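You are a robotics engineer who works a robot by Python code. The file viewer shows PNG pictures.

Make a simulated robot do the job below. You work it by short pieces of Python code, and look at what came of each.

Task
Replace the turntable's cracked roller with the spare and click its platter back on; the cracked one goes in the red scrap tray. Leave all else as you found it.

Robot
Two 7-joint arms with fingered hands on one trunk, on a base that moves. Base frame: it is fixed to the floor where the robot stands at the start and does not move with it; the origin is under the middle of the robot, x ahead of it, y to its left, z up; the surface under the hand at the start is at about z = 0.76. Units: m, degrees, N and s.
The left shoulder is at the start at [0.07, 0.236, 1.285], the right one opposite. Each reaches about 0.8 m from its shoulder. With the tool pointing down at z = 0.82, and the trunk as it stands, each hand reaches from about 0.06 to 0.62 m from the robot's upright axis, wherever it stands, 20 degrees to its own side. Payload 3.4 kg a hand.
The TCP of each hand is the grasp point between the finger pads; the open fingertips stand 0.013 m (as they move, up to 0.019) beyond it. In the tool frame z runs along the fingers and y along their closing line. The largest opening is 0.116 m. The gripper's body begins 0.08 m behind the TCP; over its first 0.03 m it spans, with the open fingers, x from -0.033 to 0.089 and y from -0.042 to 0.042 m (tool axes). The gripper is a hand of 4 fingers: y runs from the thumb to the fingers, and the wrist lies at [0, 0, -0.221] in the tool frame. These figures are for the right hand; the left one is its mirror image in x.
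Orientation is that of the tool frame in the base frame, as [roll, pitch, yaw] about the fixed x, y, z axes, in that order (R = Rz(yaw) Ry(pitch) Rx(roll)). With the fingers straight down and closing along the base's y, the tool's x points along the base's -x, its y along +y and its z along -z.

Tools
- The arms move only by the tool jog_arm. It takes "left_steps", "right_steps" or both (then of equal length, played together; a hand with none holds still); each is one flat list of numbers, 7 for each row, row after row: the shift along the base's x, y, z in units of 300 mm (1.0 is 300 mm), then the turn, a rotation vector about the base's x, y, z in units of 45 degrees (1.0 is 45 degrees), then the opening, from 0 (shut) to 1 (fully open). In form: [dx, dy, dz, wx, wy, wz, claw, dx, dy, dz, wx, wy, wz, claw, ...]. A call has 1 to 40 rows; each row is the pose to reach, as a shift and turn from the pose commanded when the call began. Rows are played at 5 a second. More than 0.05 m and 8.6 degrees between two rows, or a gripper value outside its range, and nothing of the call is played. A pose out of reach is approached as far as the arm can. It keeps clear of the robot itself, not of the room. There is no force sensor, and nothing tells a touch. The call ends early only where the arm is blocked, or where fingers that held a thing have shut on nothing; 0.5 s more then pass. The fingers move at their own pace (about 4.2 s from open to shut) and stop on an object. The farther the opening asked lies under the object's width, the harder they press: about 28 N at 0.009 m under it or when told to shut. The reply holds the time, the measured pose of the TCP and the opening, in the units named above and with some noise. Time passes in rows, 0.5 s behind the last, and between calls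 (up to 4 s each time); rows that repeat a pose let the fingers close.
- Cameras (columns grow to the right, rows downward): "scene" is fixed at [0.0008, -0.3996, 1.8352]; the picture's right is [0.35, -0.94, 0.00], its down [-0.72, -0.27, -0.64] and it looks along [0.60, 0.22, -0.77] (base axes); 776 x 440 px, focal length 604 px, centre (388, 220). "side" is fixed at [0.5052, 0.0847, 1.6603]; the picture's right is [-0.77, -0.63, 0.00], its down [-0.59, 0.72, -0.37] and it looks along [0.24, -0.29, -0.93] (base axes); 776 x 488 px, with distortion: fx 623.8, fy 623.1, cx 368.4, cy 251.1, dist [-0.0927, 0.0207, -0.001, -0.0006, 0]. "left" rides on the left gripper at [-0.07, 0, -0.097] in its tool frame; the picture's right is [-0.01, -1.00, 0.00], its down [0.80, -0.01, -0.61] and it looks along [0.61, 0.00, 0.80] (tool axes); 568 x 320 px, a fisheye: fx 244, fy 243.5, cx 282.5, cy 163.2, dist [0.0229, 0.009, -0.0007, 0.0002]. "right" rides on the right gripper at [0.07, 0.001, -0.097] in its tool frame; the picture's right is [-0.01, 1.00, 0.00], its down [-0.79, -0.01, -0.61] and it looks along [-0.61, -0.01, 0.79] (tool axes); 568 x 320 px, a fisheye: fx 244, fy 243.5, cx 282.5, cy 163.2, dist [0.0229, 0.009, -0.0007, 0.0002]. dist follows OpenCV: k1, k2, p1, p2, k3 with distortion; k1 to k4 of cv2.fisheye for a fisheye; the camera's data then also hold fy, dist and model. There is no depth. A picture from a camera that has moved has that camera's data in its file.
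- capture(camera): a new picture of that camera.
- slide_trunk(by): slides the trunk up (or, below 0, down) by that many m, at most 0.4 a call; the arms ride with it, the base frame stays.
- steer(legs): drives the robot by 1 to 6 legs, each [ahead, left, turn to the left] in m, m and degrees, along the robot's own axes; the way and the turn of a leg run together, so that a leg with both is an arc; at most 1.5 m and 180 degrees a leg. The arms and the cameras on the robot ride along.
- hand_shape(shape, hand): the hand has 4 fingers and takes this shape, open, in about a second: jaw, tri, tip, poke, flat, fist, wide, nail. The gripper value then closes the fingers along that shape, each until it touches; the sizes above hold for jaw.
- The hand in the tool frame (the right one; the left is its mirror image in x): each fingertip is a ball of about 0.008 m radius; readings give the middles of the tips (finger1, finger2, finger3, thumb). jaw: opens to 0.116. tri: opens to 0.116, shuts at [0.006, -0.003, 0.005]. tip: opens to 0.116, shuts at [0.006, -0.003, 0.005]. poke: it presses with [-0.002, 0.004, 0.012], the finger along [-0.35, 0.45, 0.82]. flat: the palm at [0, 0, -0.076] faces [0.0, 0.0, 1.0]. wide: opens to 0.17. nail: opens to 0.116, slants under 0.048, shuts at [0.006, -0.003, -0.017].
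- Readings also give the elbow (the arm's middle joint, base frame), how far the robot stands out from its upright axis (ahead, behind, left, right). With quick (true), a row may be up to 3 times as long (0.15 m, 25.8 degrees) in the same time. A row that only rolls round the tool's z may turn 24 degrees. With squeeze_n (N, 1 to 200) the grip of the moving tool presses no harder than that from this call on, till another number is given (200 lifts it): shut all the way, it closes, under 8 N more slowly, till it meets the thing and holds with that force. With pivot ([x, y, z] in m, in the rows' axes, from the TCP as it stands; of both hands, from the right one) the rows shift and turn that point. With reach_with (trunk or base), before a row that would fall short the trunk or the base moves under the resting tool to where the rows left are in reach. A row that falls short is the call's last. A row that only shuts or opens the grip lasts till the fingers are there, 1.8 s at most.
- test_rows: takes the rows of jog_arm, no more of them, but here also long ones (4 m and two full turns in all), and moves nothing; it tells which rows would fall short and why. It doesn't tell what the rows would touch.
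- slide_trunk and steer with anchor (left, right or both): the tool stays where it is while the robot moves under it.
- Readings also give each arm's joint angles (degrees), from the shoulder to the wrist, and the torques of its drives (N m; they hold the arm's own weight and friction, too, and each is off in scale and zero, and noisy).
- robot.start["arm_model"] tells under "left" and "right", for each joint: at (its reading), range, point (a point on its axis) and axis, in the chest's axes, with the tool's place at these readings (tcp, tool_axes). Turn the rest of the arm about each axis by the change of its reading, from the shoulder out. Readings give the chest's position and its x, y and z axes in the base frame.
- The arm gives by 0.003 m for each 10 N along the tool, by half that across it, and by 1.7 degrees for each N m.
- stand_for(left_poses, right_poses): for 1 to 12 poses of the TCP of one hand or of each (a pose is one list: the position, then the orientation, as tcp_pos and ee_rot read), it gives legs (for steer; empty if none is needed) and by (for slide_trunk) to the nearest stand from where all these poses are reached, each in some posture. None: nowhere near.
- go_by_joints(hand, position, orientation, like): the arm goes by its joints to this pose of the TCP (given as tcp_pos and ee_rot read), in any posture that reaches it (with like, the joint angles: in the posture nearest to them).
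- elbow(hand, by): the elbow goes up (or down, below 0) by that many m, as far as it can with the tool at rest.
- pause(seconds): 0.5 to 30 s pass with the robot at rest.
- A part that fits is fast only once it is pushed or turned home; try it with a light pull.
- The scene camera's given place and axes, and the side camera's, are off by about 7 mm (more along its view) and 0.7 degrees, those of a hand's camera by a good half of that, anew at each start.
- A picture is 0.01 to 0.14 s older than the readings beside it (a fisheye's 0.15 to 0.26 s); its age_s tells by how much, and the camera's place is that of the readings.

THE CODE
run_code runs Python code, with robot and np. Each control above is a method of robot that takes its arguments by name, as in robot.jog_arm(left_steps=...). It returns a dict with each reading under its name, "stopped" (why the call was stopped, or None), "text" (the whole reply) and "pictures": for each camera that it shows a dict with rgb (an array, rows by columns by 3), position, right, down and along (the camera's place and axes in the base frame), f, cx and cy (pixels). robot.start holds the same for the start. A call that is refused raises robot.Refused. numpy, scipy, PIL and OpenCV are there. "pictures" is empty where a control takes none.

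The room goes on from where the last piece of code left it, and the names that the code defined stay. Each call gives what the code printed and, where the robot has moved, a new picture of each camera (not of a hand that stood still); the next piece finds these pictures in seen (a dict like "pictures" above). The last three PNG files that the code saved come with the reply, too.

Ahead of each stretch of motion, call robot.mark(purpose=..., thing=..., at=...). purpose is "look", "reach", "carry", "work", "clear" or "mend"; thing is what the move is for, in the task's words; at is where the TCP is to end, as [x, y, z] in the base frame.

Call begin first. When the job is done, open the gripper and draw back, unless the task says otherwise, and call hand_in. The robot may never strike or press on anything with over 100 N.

Request:
begin()

```text
The code runs in /workdir/runs/start0.
time: 0.0
left_tcp_pos: [0.3944, 0.1165, 0.919]
left_ee_rot: [180.0, -0.1, -180.0]
left_grip_width: 0.1157
left_shape: jaw
left_fingertips: [[-0.0179, 0.0656, 0.0051], [0.0189, 0.0664, 0.0049], [0.0188, -0.0652, 0.0058], [-0.0188, -0.0667, 0.0048]]
left_joint angles: [17.5, 17.3, -34.8, 111.8, 26.4, -114.6, 132.7]
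left_joint torques: [7.69, -0.39, 2.1, 4.49, 0.03, 0.09, -0.01]
left_elbow: [0.1694, 0.299, 1.0356]
right_tcp_pos: [0.4882, -0.2922, 0.9467]
right_ee_rot: [179.9, -0.1, 180.0]
right_grip_width: 0.1158
right_shape: jaw
right_fingertips: [[0.0187, 0.0656, 0.0054], [-0.0189, 0.0656, 0.005], [-0.019, -0.0657, 0.0047], [0.0187, -0.0658, 0.0051]]
right_joint angles: [55.0, 54.8, -64.4, 94.3, 70.4, -87.5, -54.6]
right_joint torques: [11.2, 2.71, 5.38, 1.99, -0.17, -0.01, -0.08]
right_elbow: [0.2278, -0.4424, 1.1903]
trunk travel left (down, up): [-0.791, 0.149]
robot x, y, heading: [0.0017, -0.0011, -0.1]
stands out: [0.538, 0.263, 0.369, 0.519]
chest position: [0.0046, 0.0002, 1.2848]
chest axes: [[1.0, 0.0, -0.0024], [0.0, 1.0, 0.0008], [0.0024, -0.0008, 1.0]]
at 0 s; pictures: scene, right, left, side
```

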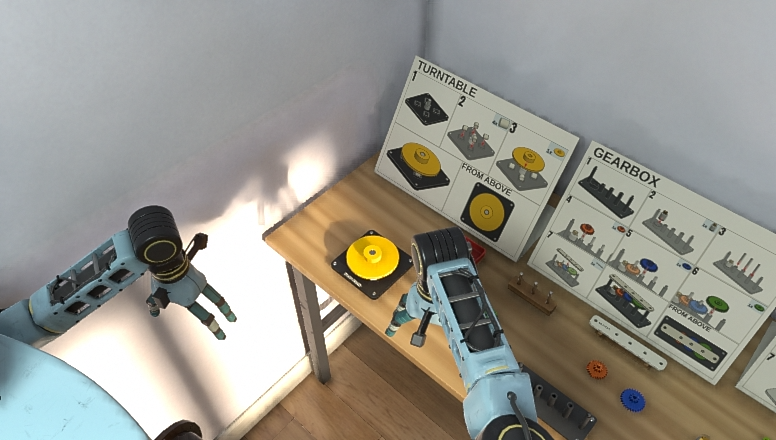

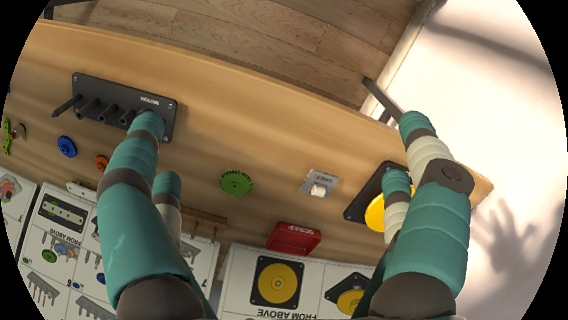

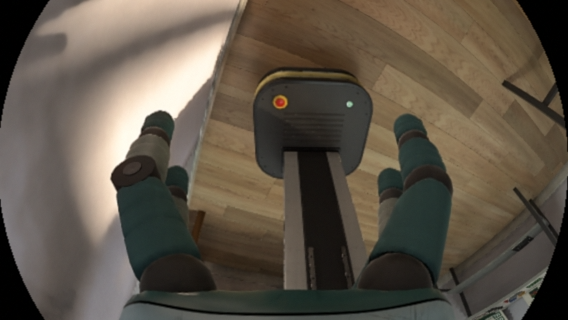

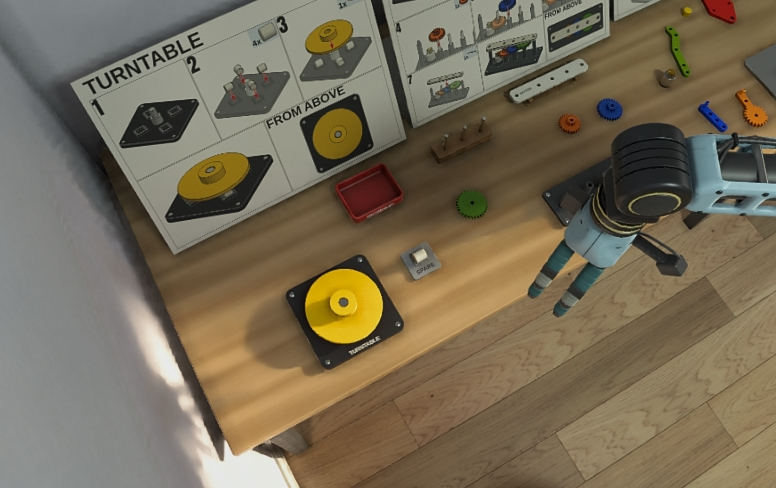

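```python
import cv2, json
from PIL import Image
print({k:v for k,v in robot.start.items() if k not in('pictures','text')})
P=robot.start['pictures']
for k,v in P.items():
    print(k,{a:b for a,b in v.items() if a!='rgb'})
def crop(p,box,s,name):
    im=Image.fromarray(p['rgb']).crop(box); im=im.resize((int(im.width*s),int(im.height*s)),Image.BICUBIC); im.save(name)
crop(P['side'],(60,0,420,260),3.5,'a.png')
crop(P['side'],(270,150,510,380),4.5,'b.png')
crop(P['scene'],(310,40,600,320),4,'c.png')
```

```text
{'stopped': None, 'time': 0.0, 'left_tcp_pos': [0.3944, 0.1165, 0.919], 'left_ee_rot': [180.0, -0.1, -180.0], 'left_grip_width': 0.1157, 'left_shape': 'jaw', 'left_fingertips': [[-0.0179, 0.0656, 0.0051], [0.0189, 0.0664, 0.0049], [0.0188, -0.0652, 0.0058], [-0.0188, -0.0667, 0.0048]], 'left_joint angles': [17.5, 17.3, -34.8, 111.8, 26.4, -114.6, 132.7], 'left_joint torques': [7.69, -0.39, 2.1, 4.49, 0.03, 0.09, -0.01], 'left_elbow': [0.1694, 0.299, 1.0356], 'right_tcp_pos': [0.4882, -0.2922, 0.9467], 'right_ee_rot': [179.9, -0.1, 180.0], 'right_grip_width': 0.1158, 'right_shape': 'jaw', 'right_fingertips': [[0.0187, 0.0656, 0.0054], [-0.0189, 0.0656, 0.005], [-0.019, -0.0657, 0.0047], [0.0187, -0.0658, 0.0051]], 'right_joint angles': [55.0, 54.8, -64.4, 94.3, 70.4, -87.5, -54.6], 'right_joint torques': [11.2, 2.71, 5.38, 1.99, -0.17, -0.01, -0.08], 'right_elbow': [0.2278, -0.4424, 1.1903], 'trunk travel left (down, up)': [-0.791, 0.149], 'robot x, y, heading': [0.0017, -0.0011, -0.1], 'stands out': [0.538, 0.263, 0.369, 0.519], 'chest position': [0.0046, 0.0002, 1.2848], 'chest axes': [[1.0, 0.0, -0.0024], [0.0, 1.0, 0.0008], [0.0024, -0.0008, 1.0]], 'arm_model': {'left': {'at': [17.51, 17.28, -34.77, 111.82, 26.38, -114.65, 132.67], 'range': [[-66.0, 170.0], [-23.0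, 147.0], [-147.0, 147.0], [2.0, 144.0], [-164.0, 164.0], [-115.0, 115.0], [-172.0, 172.0]], 'point': [[0.0669, 0.1702, 0.0001], [0.0669, 0.2371, 0.0001], [0.0906, 0.2614, -0.0746], [0.17, 0.3025, -0.2463], [0.2513, 0.2448, -0.2288], [0.3889, 0.1177, -0.1421], [0.3891, 0.1177, -0.1971]], 'axis': [[0.0, -1.0, 0.0008], [0.9529, 0.0002, 0.3033], [-0.2896, -0.2963, 0.9101], [-0.4695, -0.7847, -0.4049], [-0.6667, 0.6157, -0.42], [-0.6778, -0.7353, -0.0019], [-0.0037, 0.0008, 1.0]], 'slides': [False, False, False, False, False, False, False], 'tcp': [0.3897, 0.1176, -0.3635], 'tool_axes': [[-1.0, 0.0, -0.0037], [0.0, 1.0, -0.0008], [0.0037, -0.0008, -1.0]]}, 'right': {'at': [55.04, 54.81, -64.38, 94.31, 70.38, -87.49, -54.56], 'range': [[-66.0, 170.0], [-23.0, 147.0], [-147.0, 147.0], [2.0, 144.0], [-164.0, 164.0], [-115.0, 115.0], [-172.0, 172.0]], 'point': [[0.0669, -0.1682, 0.0004], [0.0669, -0.2351, 0.0004], [0.1057, -0.3022, -0.0265], [0.2207, -0.4438, -0.0913], [0.3151, -0.4098, -0.1049], [0.4831, -0.2902, -0.1134], [0.4833, -0.2902, -0.1684]], 'axis': [[0.0, -1.0, 0.0008], [-0.5711, -0.0006, -0.8209], [0.4731, -0.8175, -0.3285], [0.2249, -0.2485, 0.9422], [0.8139, 0.5795, -0.0414], [0.5801, -0.8145, 0.0032], [0.0038, -0.0012, -1.0]], 'slides': [False, False, False, False, False, False, False], 'tcp': [0.4839, -0.2904, -0.3348], 'tool_axes': [[-1.0, -0.0004, -0.0038], [-0.0004, 1.0, -0.0012], [0.0038, -0.0012, -1.0]]}}}
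scene {'position': array([ 8.0000e-04, -3.9960e-01,  1.8352e+00]), 'right': array([ 0.3491, -0.9371,  0.    ]), 'down': array([-0.7219, -0.2689, -0.6376]), 'along': array([ 0.5975,  0.2226, -0.7703]), 'f': 604.4, 'cx': 388.0, 'cy': 220.0, 'age_s': 0.013}
right {'position': array([ 0.4193, -0.2904,  1.0458]), 'right': array([ 1.03e-02,  1.00e+00, -2.00e-04]), 'down': array([ 0.7955, -0.0081,  0.6059]), 'along': array([ 0.6059, -0.0064, -0.7955]), 'f': 244.0, 'cx': 282.5, 'cy': 163.2, 'fy': 243.5, 'dist': array([ 0.0229,  0.009 , -0.0007,  0.0002]), 'model': 'fisheye', 'age_s': 0.221}
left {'position': array([0.4632, 0.1175, 1.0169]), 'right': array([ 8.4e-03, -1.0e+00, -9.0e-04]), 'down': array([-0.7937, -0.0073,  0.6082]), 'along': array([-0.6082, -0.0044, -0.7938]), 'f': 244.0, 'cx': 282.5, 'cy': 163.2, 'fy': 243.5, 'dist': array([ 0.0229,  0.009 , -0.0007,  0.0002]), 'model': 'fisheye', 'age_s': 0.2}
side {'position': array([0.5052, 0.0847, 1.6603]), 'right': array([-0.7732, -0.6342,  0.    ]), 'down': array([-0.5887,  0.7177, -0.372 ]), 'along': array([ 0.2359, -0.2876, -0.9282]), 'f': 623.8, 'cx': 368.4, 'cy': 251.1, 'fy': 623.1, 'dist': array([-0.0927,  0.0207, -0.001 , -0.0006,  0.    ]), 'model': 'radial', 'age_s': 0.025}
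at 0 s; pictures: a.png, b.png, c.png
```

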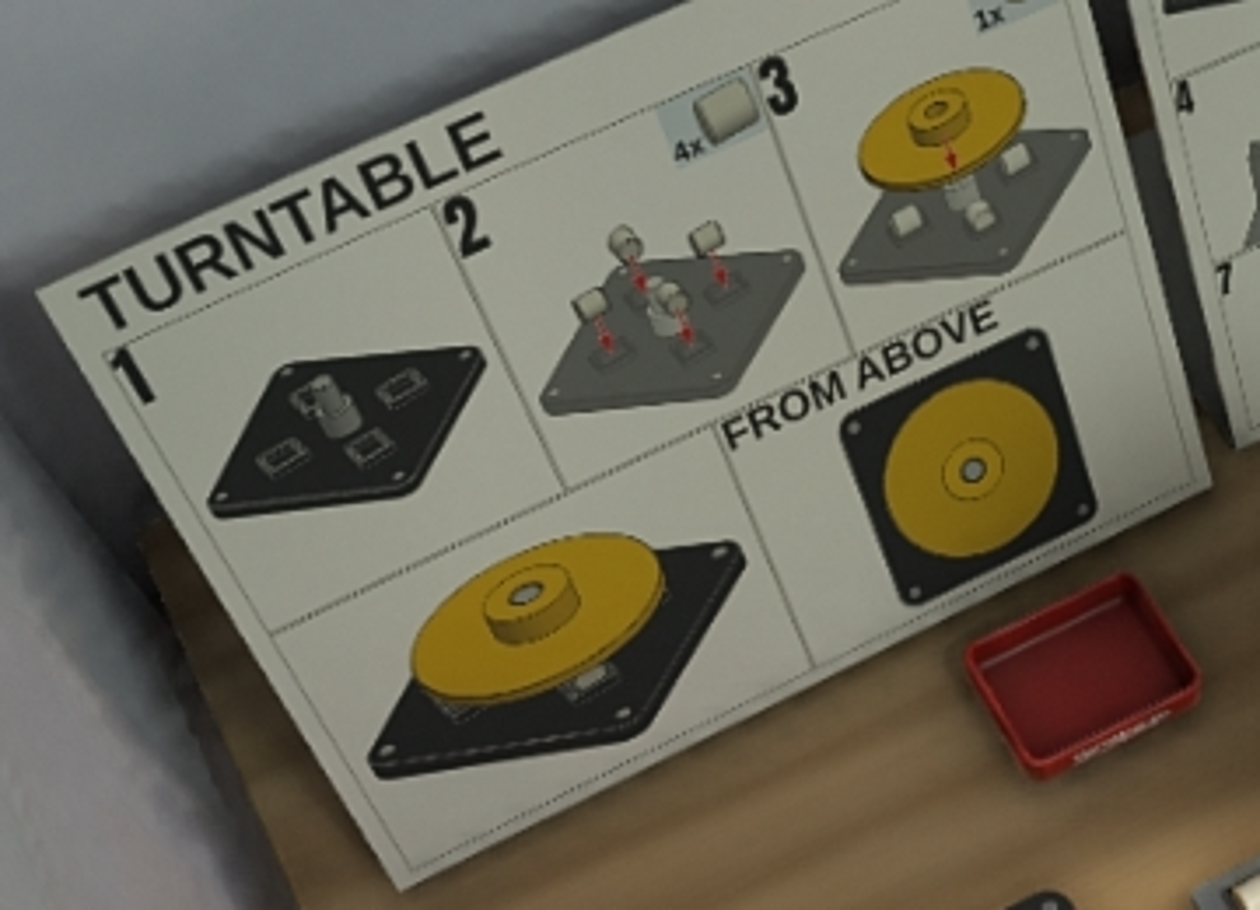

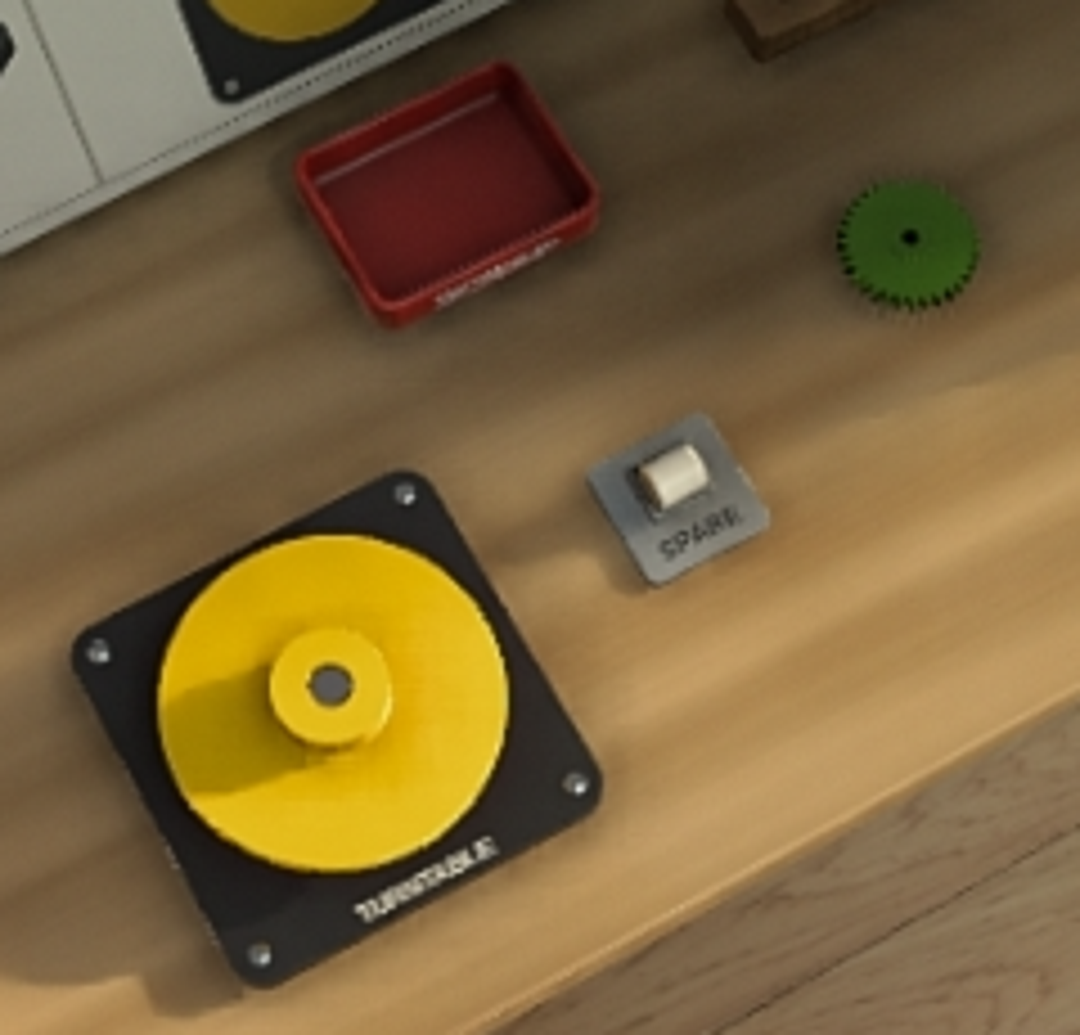

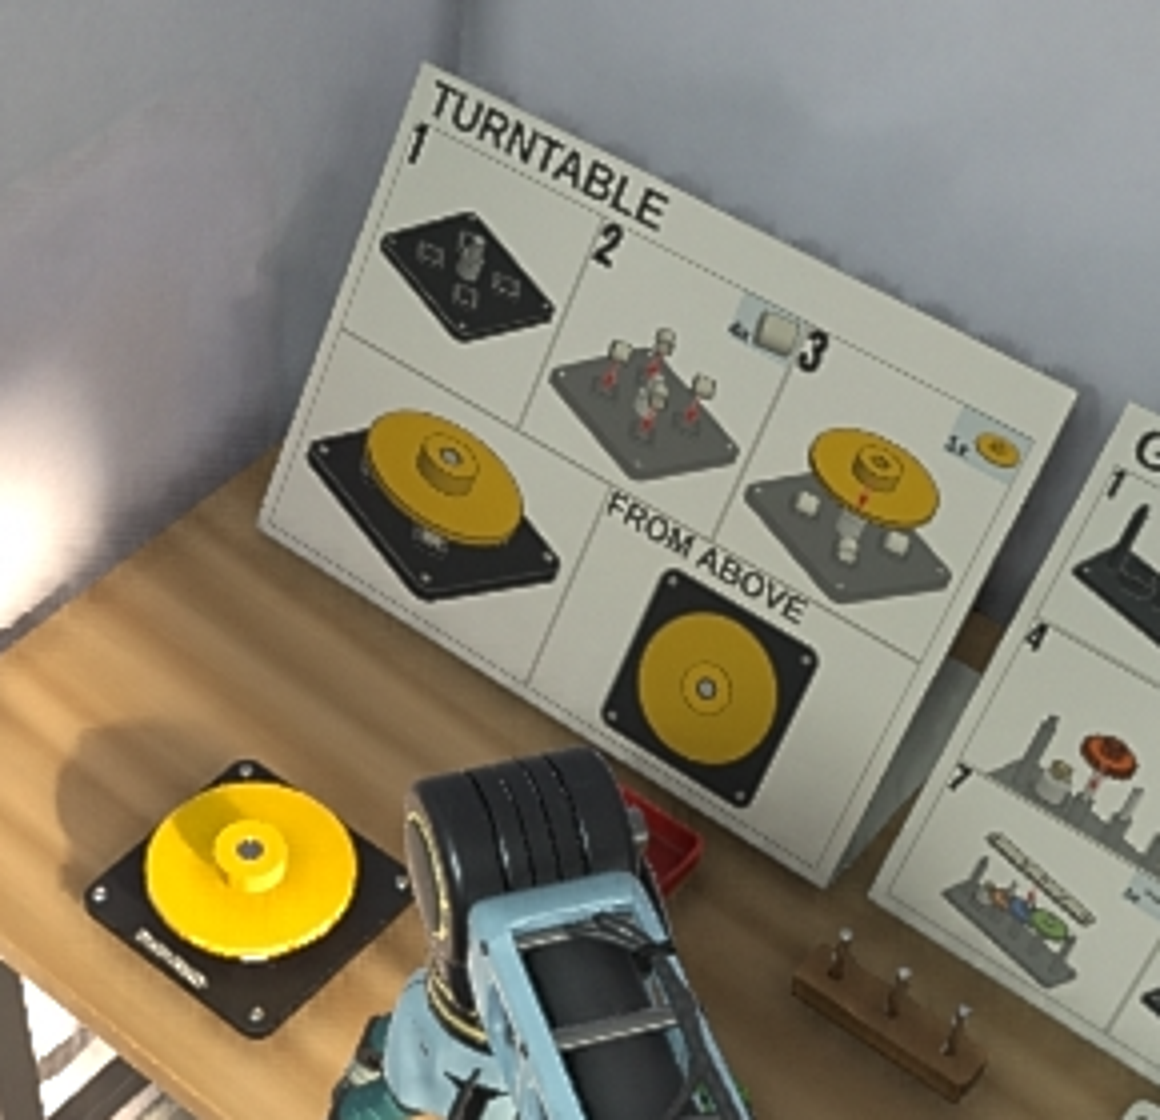

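```python
from scipy.spatial.transform import Rotation as Rot
from scipy.optimize import least_squares
def K(p): return np.array([[p['f'],0,p['cx']],[0,p.get('fy',p['f']),p['cy']],[0,0,1.]])
def RR(p):
    M=np.array([p['right'],p['down'],p['along']]).T
    u,s,vt=np.linalg.svd(M); return u@vt
def ray(p,uv):
    uv=np.array(uv,float).reshape(1,1,2); m=p.get('model')
    if m=='fisheye': n=cv2.fisheye.undistortPoints(uv,K(p),np.array(p['dist'],float))[0,0]
    elif m=='radial': n=cv2.undistortPoints(uv,K(p),np.array(p['dist'],float))[0,0]
    else: n=np.array([(uv[0,0,0]-p['cx'])/p['f'],(uv[0,0,1]-p['cy'])/p['f']])
    d=RR(p)@np.array([n[0],n[1],1]); return np.array(p['position']),d/np.linalg.norm(d)
def proj(p,X):
    X=np.atleast_2d(np.array(X,float)); c=(X-p['position'])@RR(p); m=p.get('model')
    if m=='fisheye': return cv2.fisheye.projectPoints(c.reshape(-1,1,3),np.zeros(3),np.zeros(3),K(p),np.array(p['dist'],float))[0].reshape(-1,2)
    return cv2.projectPoints(c.reshape(-1,1,3),np.zeros(3),np.zeros(3),K(p),np.array(p['dist'],float) if m=='radial' else None)[0].reshape(-1,2)
def onz(p,uv,z):
    o,d=ray(p,uv); return o+d*(z-o[2])/d[2]
def tri(obs):
    A=np.zeros((3,3));b=np.zeros(3);rs=[ray(p,uv) for p,uv in obs]
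    for o,d in rs:
        M=np.eye(3)-np.outer(d,d);A+=M;b+=M@o
    X=np.linalg.solve(A,b)
    return X,[np.linalg.norm(np.cross(X-o,d)) for o,d in rs]
np.set_printoptions(precision=4,suppress=True)
def avg(cam,n=6):
    ps=[robot.capture(camera=cam)['pictures'][cam] for i in range(n)]
    p=dict(ps[-1]); p['rgb']=np.mean([q['rgb'].astype(float) for q in ps],0).round().astype(np.uint8)
    for k in('position','right','down','along'): p[k]=np.mean([q[k] for q in ps],0)
    return p
def crop(p,box,s,name,grid=10,pts=None,gamma=1):
    a=p['rgb']
    if gamma!=1: a=(255*(a/255.)**gamma).astype(np.uint8)
    im=Image.fromarray(a).crop(box); im=im.resize((int(im.width*s),int(im.height*s)),Image.BICUBIC)
    a=np.array(im)
    if grid:
        for u in range((box[0]//grid+1)*grid,box[2],grid):
            x=int((u-box[0]+.5)*s); cv2.line(a,(x,0),(x,8),(0,255,255),1); cv2.putText(a,str(u),(x-12,20),0,.38,(0,255,255),1)
        for v in range((box[1]//grid+1)*grid,box[3],grid):
            y=int((v-box[1]+.5)*s); cv2.line(a,(0,y),(8,y),(0,255,255),1); cv2.putText(a,str(v),(10,y+4),0,.38,(0,255,255),1)
    if pts is not None:
        for u,v in pts:
            cv2.circle(a,(int((u-box[0]+.5)*s),int((v-box[1]+.5)*s)),1,(255,0,255),-1)
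    Image.fromarray(a).save(name)
def un(box,s,x,y): return (box[0]+x/s-.5, box[1]+y/s-.5)
A0={c:avg(c) for c in('scene','side','right')}
crop(A0['side'],(275,230,455,380),7,'a.png')
crop(A0['scene'],(320,220,430,310),10,'b.png')
crop(A0['right'],(250,140,430,270),7,'c.png')
```

```text
at 0 s; pictures: a.png, b.png, c.png
```

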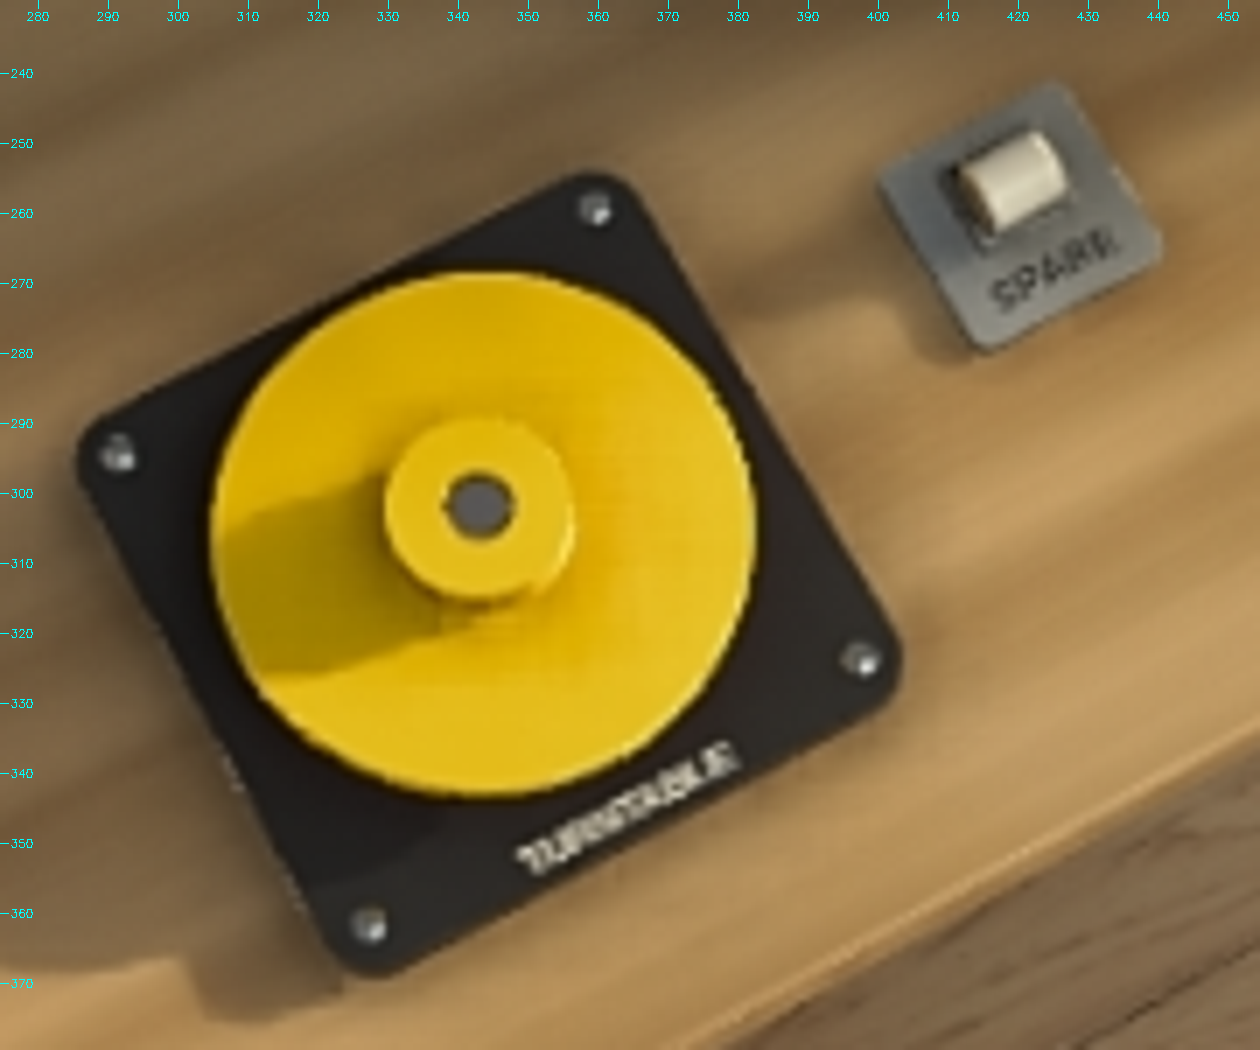

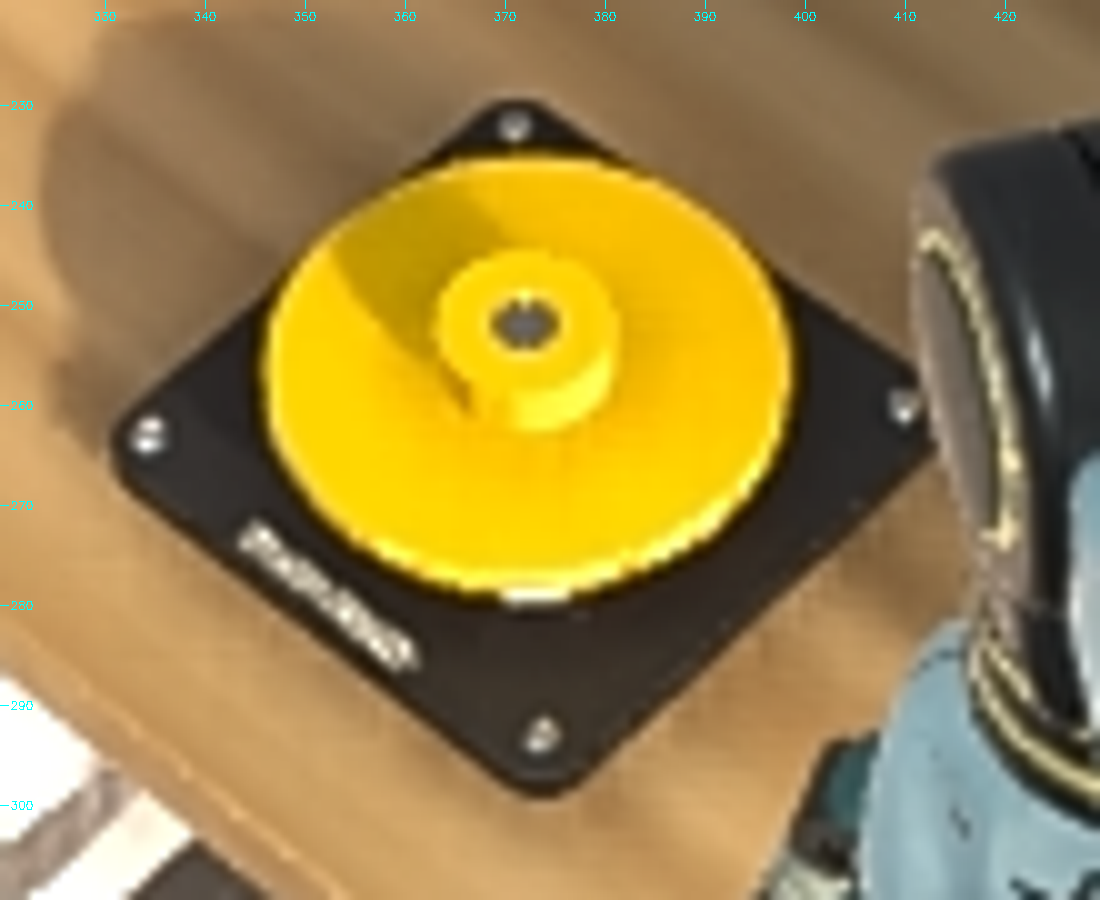

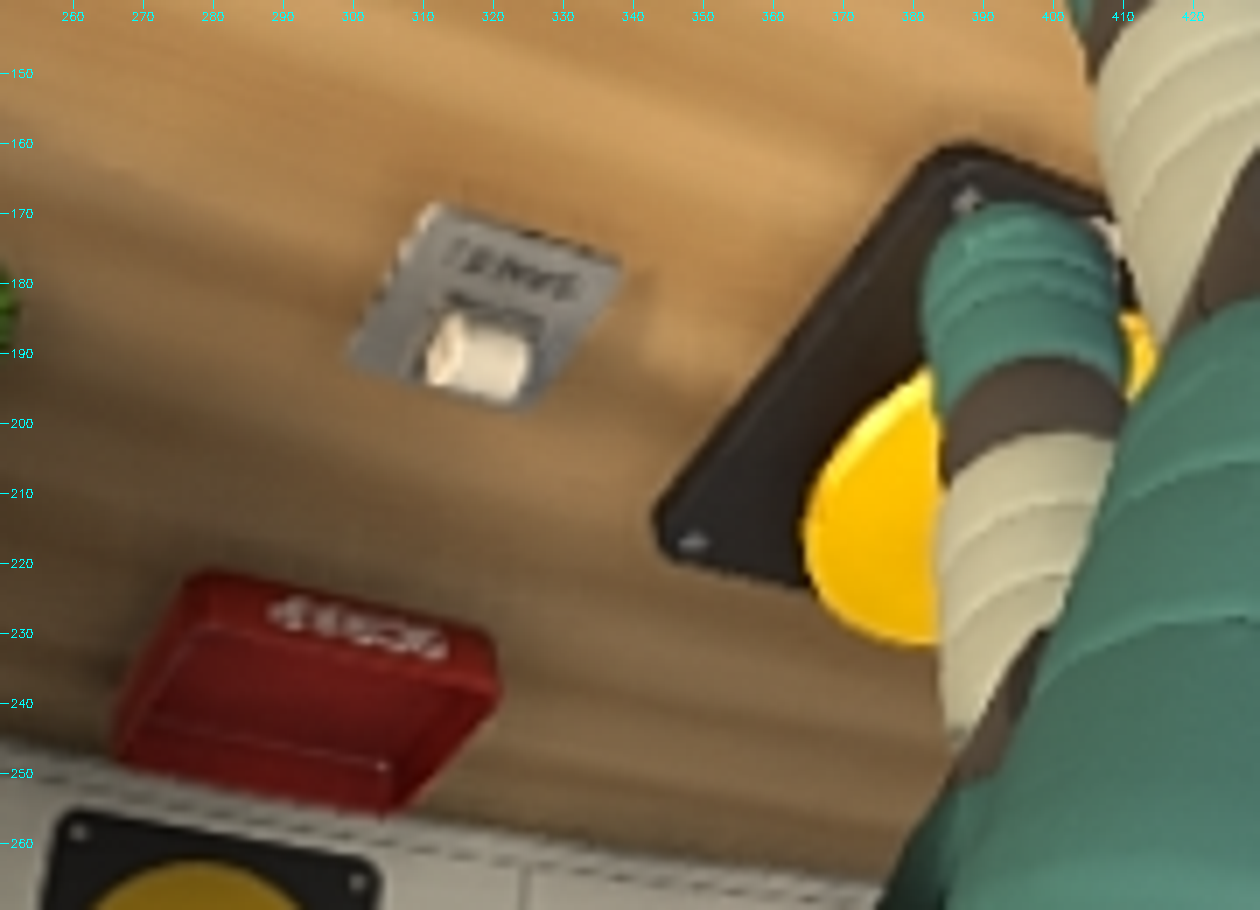

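```python
S=lambda x,y:un((275,230),7,x,y); C=lambda x,y:un((320,220),10,x,y); Rr=lambda x,y:un((250,140),7,x,y)
sd,sc,rt=A0['side'],A0['scene'],A0['right']
obs={'post':[(sd,S(479,506)),(sc,C(524,324))],
'sFL':[(sd,S(369,925)),(sc,C(148,436))],
'sFR':[(sd,S(860,659)),(sc,C(541,735)),(rt,Rr(967,199))],
'sBR':[(sd,S(595,208)),(sc,C(904,405)),(rt,Rr(693,541))],
'sBL':[(sd,S(118,454)),(sc,C(515,125))],
'spare':[(sd,S(1013,181)),(rt,Rr(479,358))]}
for k,v in obs.items(): print(k,tri(v),[onz(p,uv,.77) for p,uv in v])
for z in(.79,.8):
  print(z,[onz(sd,S(*q),z) for q in[(211,535),(756,530),(485,270),(485,797)]])
  print([onz(sd,S(*q),z+.02) for q in[(385,508),(573,508)]])
B=lambda x,y:un((270,150),4.5,x,y)
print('tray',[onz(sd,B(*q),.785) for q in[(295,162),(508,58),(604,203),(385,315)]])
print('edge',[onz(sd,q,.76) for q in[(234,455),(400,368),(520,300),(105,160)]])
print('board',[onz(sd,q,.76) for q in[(175,254),(406,139)]], tri([(sd,(71,82)),(sc,(416,56))]))
print('gear',onz(sd,(471,203),.77))
print('sparepl',[onz(sd,S(*q),.763) for q in[(873,175),(1055,75),(1170,252),(982,358)]])
print('spare',[onz(sd,S(*q),.775) for q in[(957,170),(1038,129),(1070,187),(994,233)]])
```

```text
post (array([ 0.7035, -0.0988,  0.8044]), [np.float64(0.0028616772478075357), np.float64(0.0028616772478075323)]) [array([ 0.7091, -0.1041,  0.77  ]), array([ 0.7296, -0.0904,  0.77  ])]
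sFL (array([ 0.6709, -0.0231,  0.7693]), [np.float64(0.0032457096671480667), np.float64(0.0032457096671479266)]) [array([ 0.6684, -0.0208,  0.77  ]), array([ 0.6732, -0.0253,  0.77  ])]
sFR (array([ 0.6296, -0.1326,  0.775 ]), [np.float64(0.006389886872763742), np.float64(0.001248905919573817), np.float64(0.0061696145640826525)]) [array([ 0.6255, -0.1292,  0.77  ]), array([ 0.6319, -0.1325,  0.77  ]), array([ 0.6401, -0.1316,  0.77  ])]
sBR (array([ 0.7352, -0.1759,  0.7767]), [np.float64(0.006202172526039539), np.float64(0.0017971271522139972), np.float64(0.006582486085064584)]) [array([ 0.7335, -0.1722,  0.77  ]), array([ 0.738 , -0.1756,  0.77  ]), array([ 0.7512, -0.1759,  0.77  ])]
sBL (array([ 0.7792, -0.0661,  0.7684]), [np.float64(0.002921985923853273), np.float64(0.0029219859238529466)]) [array([ 0.7764, -0.0639,  0.77  ]), array([ 0.7808, -0.0682,  0.77  ])]
spare (array([ 0.6679, -0.2359,  0.7818]), [np.float64(0.005590046580282555), np.float64(0.005590046580282477)]) [array([ 0.6667, -0.2352,  0.77  ]), array([ 0.6843, -0.2375,  0.77  ])]
0.79 [array([ 0.7435, -0.0597,  0.79  ]), array([ 0.6567, -0.1324,  0.79  ]), array([ 0.7374, -0.1407,  0.79  ]), array([ 0.6637, -0.0534,  0.79  ])]
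[array([ 0.7145, -0.0831,  0.81  ]), array([ 0.6849, -0.1074,  0.81  ])]
0.8 [array([ 0.7408, -0.058 ,  0.8   ]), array([ 0.655 , -0.1299,  0.8   ]), array([ 0.7348, -0.1381,  0.8   ]), array([ 0.6619, -0.0518,  0.8   ])]
[array([ 0.712 , -0.0812,  0.82  ]), array([ 0.6828, -0.1052,  0.82  ])]
tray [array([ 0.8393, -0.2395,  0.785 ]), array([ 0.8077, -0.3195,  0.785 ]), array([ 0.7454, -0.2956,  0.785 ]), array([ 0.7769, -0.2141,  0.785 ])]
edge [array([0.6844, 0.1612, 0.76  ]), array([ 0.5825, -0.0818,  0.76  ]), array([ 0.5054, -0.2782,  0.76  ]), array([ 1.1813, -0.0409,  0.76  ])]
board [array([0.9648, 0.0015, 0.76  ]), array([ 0.814 , -0.3915,  0.76  ])] (array([ 1.1132, -0.0535,  1.0151]), [np.float64(0.000605807393470261), np.float64(0.0006058073934702994)])
gear [ 0.6575 -0.3586  0.77  ]
sparepl [array([ 0.6928, -0.2192,  0.763 ]), array([ 0.6763, -0.2638,  0.763 ]), array([ 0.631 , -0.2463,  0.763 ]), array([ 0.6479, -0.2006,  0.763 ])]
spare [array([ 0.6768, -0.2277,  0.775 ]), array([ 0.669 , -0.2465,  0.775 ]), array([ 0.6553, -0.2401,  0.775 ]), array([ 0.6616, -0.2211,  0.775 ])]
at 0 s; pictures: none, as the robot has not moved
```

```python
th=np.radians(-21.6); U=np.array([np.cos(th),np.sin(th),0]); V=np.array([-np.sin(th),np.cos(th),0])
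uv=lambda X:np.array([X@U,X@V,X[2]])
lf=avg('left')
print('wall',[uv(onz(lf,q,0)) for q in[(245,15),(215,105),(192,200)]],[uv(onz(sc,q,0)) for q in[(243,438),(360,325)]])
print('base',[onz(lf,q,.2) for q in[(255,90),(275,68),(345,68),(370,95),(258,170)]])
print('leg',uv(onz(sc,(324,381),0)))
print([onz(rt,q,0) for q in[(366,80),(50,10)]])
crop(lf,(100,0,500,320),3,'a.png',grid=20,gamma=.7)
crop(rt,(0,0,568,320),2.4,'b.png',grid=20,gamma=.8)
crop(sd,(100,50,310,230),6,'c.png',gamma=.7)
```

```text
wall [array([0.2877, 0.3985, 0.    ]), array([-0.1387,  0.4025,  0.    ]), array([-0.8206,  0.4056,  0.    ])] [array([0.3434, 0.3976, 0.    ]), array([0.8626, 0.403 , 0.    ])]
base [array([0.1617, 0.2125, 0.2   ]), array([0.242 , 0.1417, 0.2   ]), array([ 0.2508, -0.0976,  0.2   ]), array([ 0.1558, -0.2051,  0.2   ]), array([-0.2008,  0.2186,  0.2   ])]
leg [0.6364 0.3474 0.    ]
[array([0.7441, 0.085 , 0.    ]), array([ 0.2258, -1.4671,  0.    ])]
at 0 s; pictures: a.png, b.png, c.png
```

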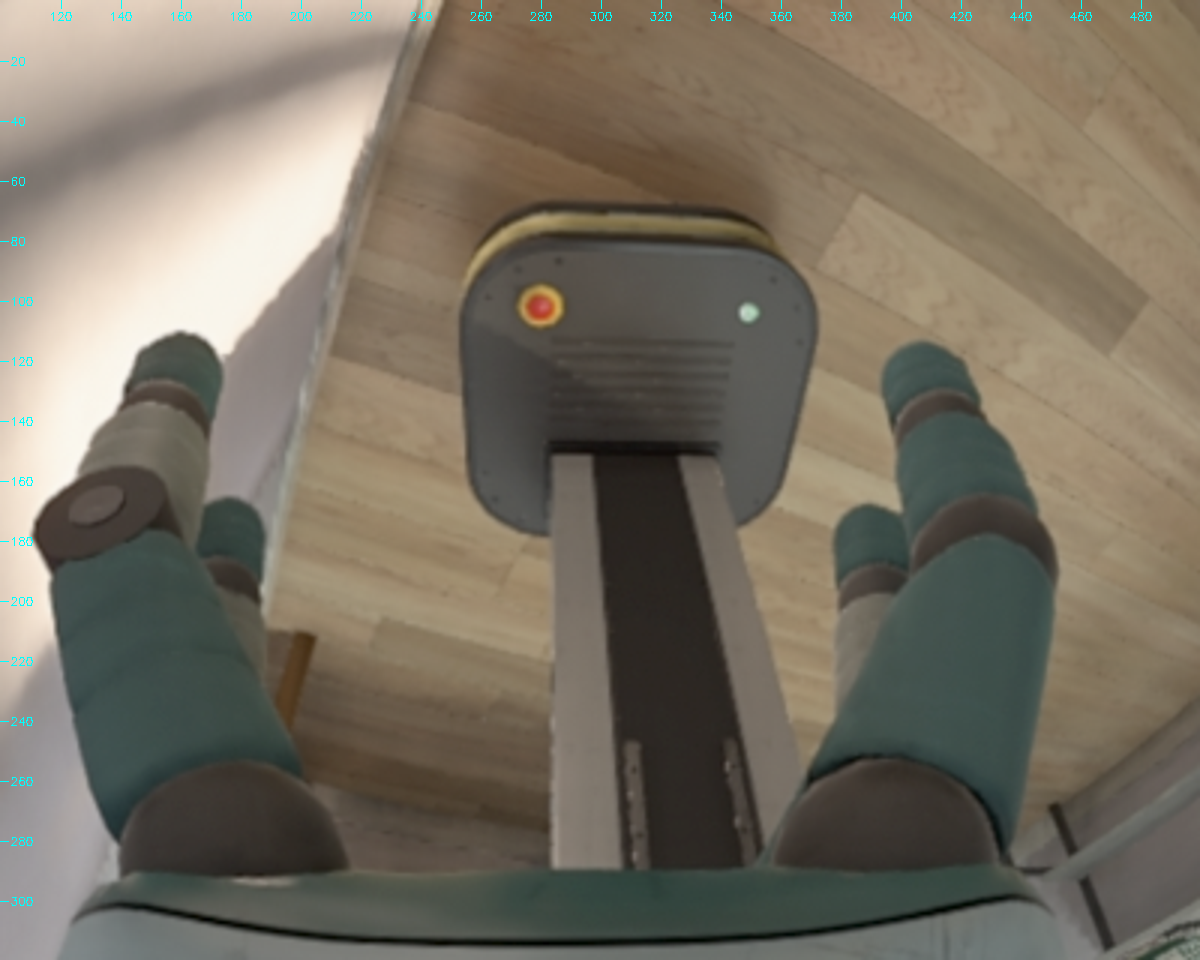

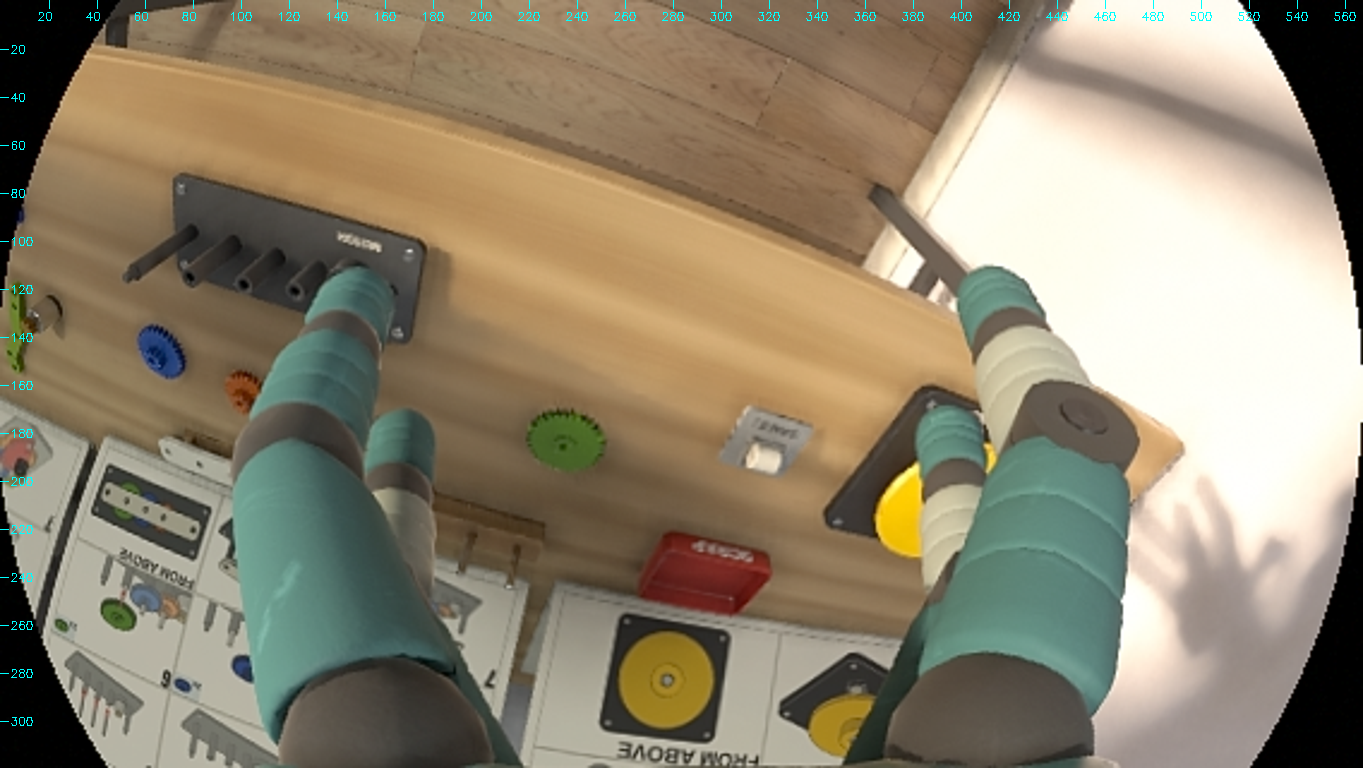

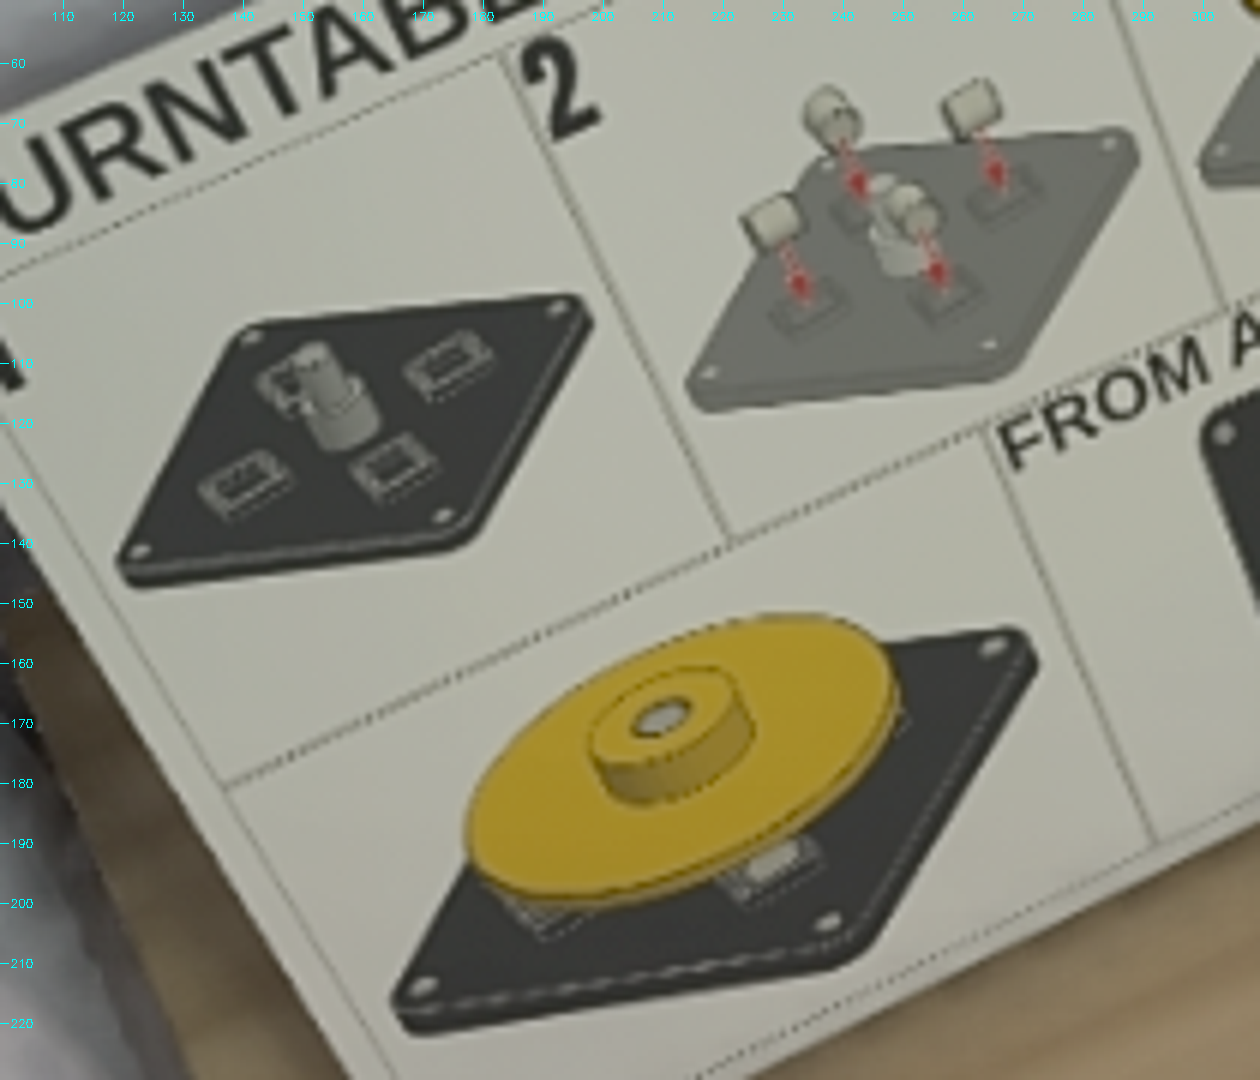

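```python
AM=robot.start['arm_model']
def fk(h,q):
    m=AM[h]; R=np.eye(3); t=np.zeros(3); pts=[]
    for i in range(7):
        p=np.array(m['point'][i]); a=np.array(m['axis'][i]); a/=np.linalg.norm(a)
        pts.append(R@p+t)
        Ri=Rot.from_rotvec(a*np.radians(q[i]-m['at'][i])).as_matrix()
        t=t+R@(p-Ri@p); R=R@Ri
    return R@np.array(m['tcp'])+t, R@np.array(m['tool_axes']).T, np.array(pts)
def Rdown(yaw): return Rot.from_euler('xyz',[180,0,180+yaw],degrees=True).as_matrix()
def ik(h,X,Rt,chest,q0):
    m=AM[h]; lo,hi=np.array(m['range']).T; q0=np.clip(q0,lo+.1,hi-.1)
    def f(q):
        p,R,_=fk(h,q); return np.r_[(p+chest-X)*1000,Rot.from_matrix(R@Rt.T).as_rotvec()*300,(q-q0)*.01]
    r=least_squares(f,q0,bounds=(lo,hi)); return r.x,np.linalg.norm(r.fun[:6]),fk(h,r.x)[2][3]+chest
W=lambda u,v,z:U*u+V*v+np.array([0,0,z])
for u0,v0 in[(.29,-.07),(.32,-.06)]:
    ch=W(u0,v0,1.285); print('stand',ch)
    q=AM['left']['at']
    for n,X in[('hub',W(.691,.167,.805)),('up',W(.691,.167,.86)),('away',W(.50,.26,.86))]:
        q,e,el=ik('left',X,Rdown(0),ch,q); print(' L',n,q.round(),round(e,1),uv(el))
    for n,X,y in[('FR',W(.663,.139,.78),23.4),('BL',W(.719,.195,.78),23.4),('FL',W(.663,.195,.78),113.4),('FL',W(.663,.195,.78),-66.6),('BR',W(.719,.139,.78),113.4),('BR',W(.719,.139,.78),-66.6),('spare',W(.708,.027,.777),68.4),('tray',W(.835,.044,.785),23)]:
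        q,e,el=ik('right',X,Rdown(y),ch,AM['right']['at']); print(' R',n,y,q.round(),round(e,1),uv(el))
print(robot.test_rows(left_steps=[.1,-.05,-.1,0,0,0,1]))
```

```text
stand [ 0.2439 -0.1718  1.285 ]
 L hub [ 27.   5. -41.  73.  21. -91. 126.] 0.0 [0.3947 0.2343 1.05  ]
 L up [  28.    7.  -39.   82.   22. -100.  128.] 0.0 [0.397  0.2423 1.0535]
 L away [  -9.   35.  -19.  124.   29. -100.  124.] 0.0 [0.2005 0.3097 1.0541]
 R FR 23.4 [ 48.  -5. -84.  53.  50. -73. -51.] 0.0 [ 0.6093 -0.1416  1.1078]
 R BL 23.4 [ 56. -23. -90.  17.  66. -62. -68.] 24.4 [ 0.5753 -0.0667  1.151 ]
 R FL 113.4 [  53.  -23.  -90.   25.   61.  -65. -149.] 7.2 [ 0.5682 -0.0695  1.1403]
 R FL -66.6 [ 53. -23. -90.  25.  61. -65.  31.] 7.2 [ 0.5682 -0.0696  1.1402]
 R BR 113.4 [  54.  -10.  -87.   36.   61.  -67. -153.] 0.0 [ 0.6111 -0.1146  1.1317]
 R BR -66.6 [ 49. -11. -74.  36.  47. -71.  24.] 0.0 [ 0.6008 -0.1159  1.1198]
 R spare 68.4 [ 49.  20. -88.  76.  55. -71. -97.] 0.0 [ 0.6526 -0.2499  1.1132]
 R tray 23 [ 56.  -0. -76.  27.  61. -67. -84.] 0.0 [ 0.6433 -0.1521  1.1395]
stand [ 0.2754 -0.1736  1.285 ]
 L hub [ 21.   9. -42.  82.  20. -93. 129.] 0.0 [0.3977 0.2489 1.0381]
 L up [  23.    9.  -40.   91.   22. -102.  131.] 0.0 [0.402  0.2555 1.0418]
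 L away [-17.  37. -18. 130.  28. -98. 125.] 0.0 [0.2014 0.3185 1.0636]
 R FR 23.4 [ 46.  -1. -86.  63.  48. -75. -45.] 0.0 [ 0.6399 -0.1495  1.0973]
 R BL 23.4 [ 54. -23. -90.  20.  64. -64. -64.] 7.6 [ 0.6015 -0.0582  1.1451]
 R FL 113.4 [  51.  -18.  -91.   37.   58.  -68. -141.] 0.0 [ 0.6082 -0.077   1.1278]
 R FL -66.6 [ 45. -19. -77.  37.  42. -72.  35.] 0.0 [ 0.5951 -0.0802  1.1138]
 R BR 113.4 [  53.   -3.  -91.   51.   59.  -69. -143.] 0.0 [ 0.6552 -0.133   1.1234]
 R BR -66.6 [ 44.  -5. -72.  51.  42. -76.  31.] 0.0 [ 0.6309 -0.1369  1.0967]
 R spare 68.4 [ 48.  23. -89.  84.  52. -72. -91.] 0.0 [ 0.6802 -0.2555  1.1097]
 R tray 23 [ 53.  10. -78.  49.  59. -70. -72.] 0.0 [ 0.683  -0.1925  1.1243]
{'stopped': None, 'text': 'every row is in reach\nleft fingertips at the last pose, as now bent (base frame): [[0.442, 0.168, 0.885], [0.404, 0.168, 0.885], [0.404, 0.036, 0.885], [0.442, 0.036, 0.885]]', 'every row is in reach': '', 'left fingertips at the last pose, as now bent (base frame)': [[0.442, 0.168, 0.885], [0.404, 0.168, 0.885], [0.404, 0.036, 0.885], [0.442, 0.036, 0.885]], 'pictures': {}}
at 0 s; pictures: scene, side
```

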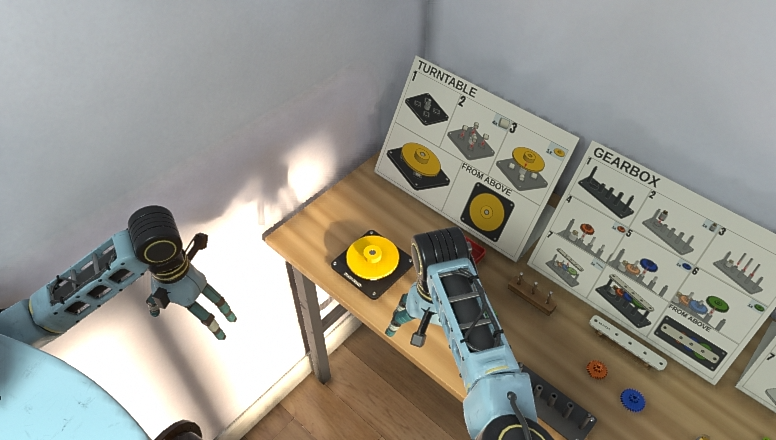

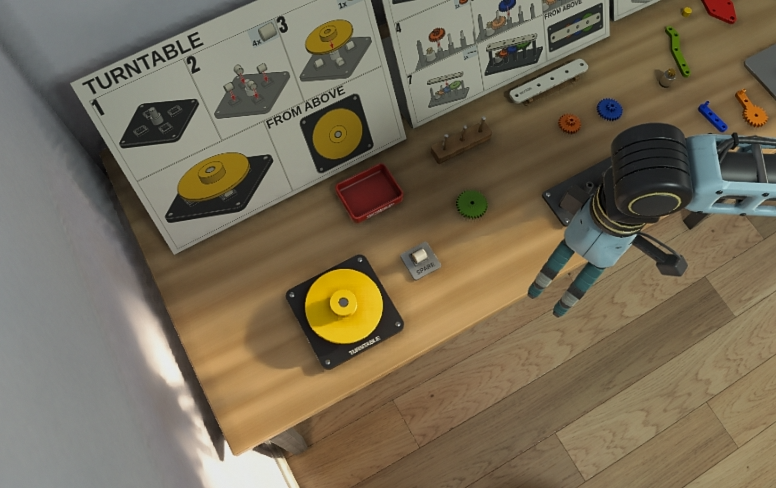

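```python
def show(r,h=None):
    ks=['time','stopped','robot x, y, heading','chest position']
    for hh in([h] if h else['left','right']): ks+=[hh+'_'+k for k in('tcp_pos','ee_rot','grip_width','fingertips','joint angles','joint torques','elbow')]
    for k in ks:
        if k in r: print(k,r[k])
    if 'left_elbow' in r: print('L elbow uv',uv(np.array(r['left_elbow'])))
robot.mark(purpose='reach',thing='platter',at=[0.669,-0.057,0.919])
r=robot.steer(legs=[[0.274,-0.173,0]]); print(r['text'])
```

```text
time: 2.6
left_tcp_pos: [0.6672, -0.0577, 0.9183]
left_ee_rot: [179.9, -0.2, -180.0]
left_grip_width: 0.1157
left_shape: jaw
left_fingertips: [[-0.0179, 0.0656, 0.0051], [0.0189, 0.0664, 0.0049], [0.0188, -0.0652, 0.0058], [-0.0188, -0.0667, 0.0048]]
left_joint angles: [17.6, 17.2, -34.8, 111.7, 26.4, -114.7, 132.7]
left_joint torques: [7.27, 0.3, 2.65, 4.63, -0.04, 0.02, -0.01]
left_elbow: [0.4448, 0.1281, 1.0393]
right_tcp_pos: [0.7608, -0.4654, 0.9466]
right_ee_rot: [179.8, -0.2, 180.0]
right_grip_width: 0.1158
right_shape: jaw
right_fingertips: [[0.0187, 0.0656, 0.0054], [-0.0189, 0.0656, 0.005], [-0.019, -0.0657, 0.0047], [0.0187, -0.0658, 0.0051]]
right_joint angles: [55.1, 54.8, -64.4, 94.2, 70.5, -87.5, -54.6]
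right_joint torques: [10.9, 2.94, 5.61, 2.22, -0.21, -0.01, -0.01]
right_elbow: [0.4953, -0.6171, 1.1888]
trunk travel left (down, up): [-0.791, 0.149]
robot x, y, heading: [0.273, -0.1738, 0.0]
stands out: [0.539, 0.263, 0.368, 0.519]
chest position: [0.2738, -0.1745, 1.2845]
chest axes: [[1.0, 0.0001, -0.0032], [-0.0001, 1.0, 0.0011], [0.0032, -0.0011, 1.0]]
at 3 s; pictures: scene, right, left, side
```

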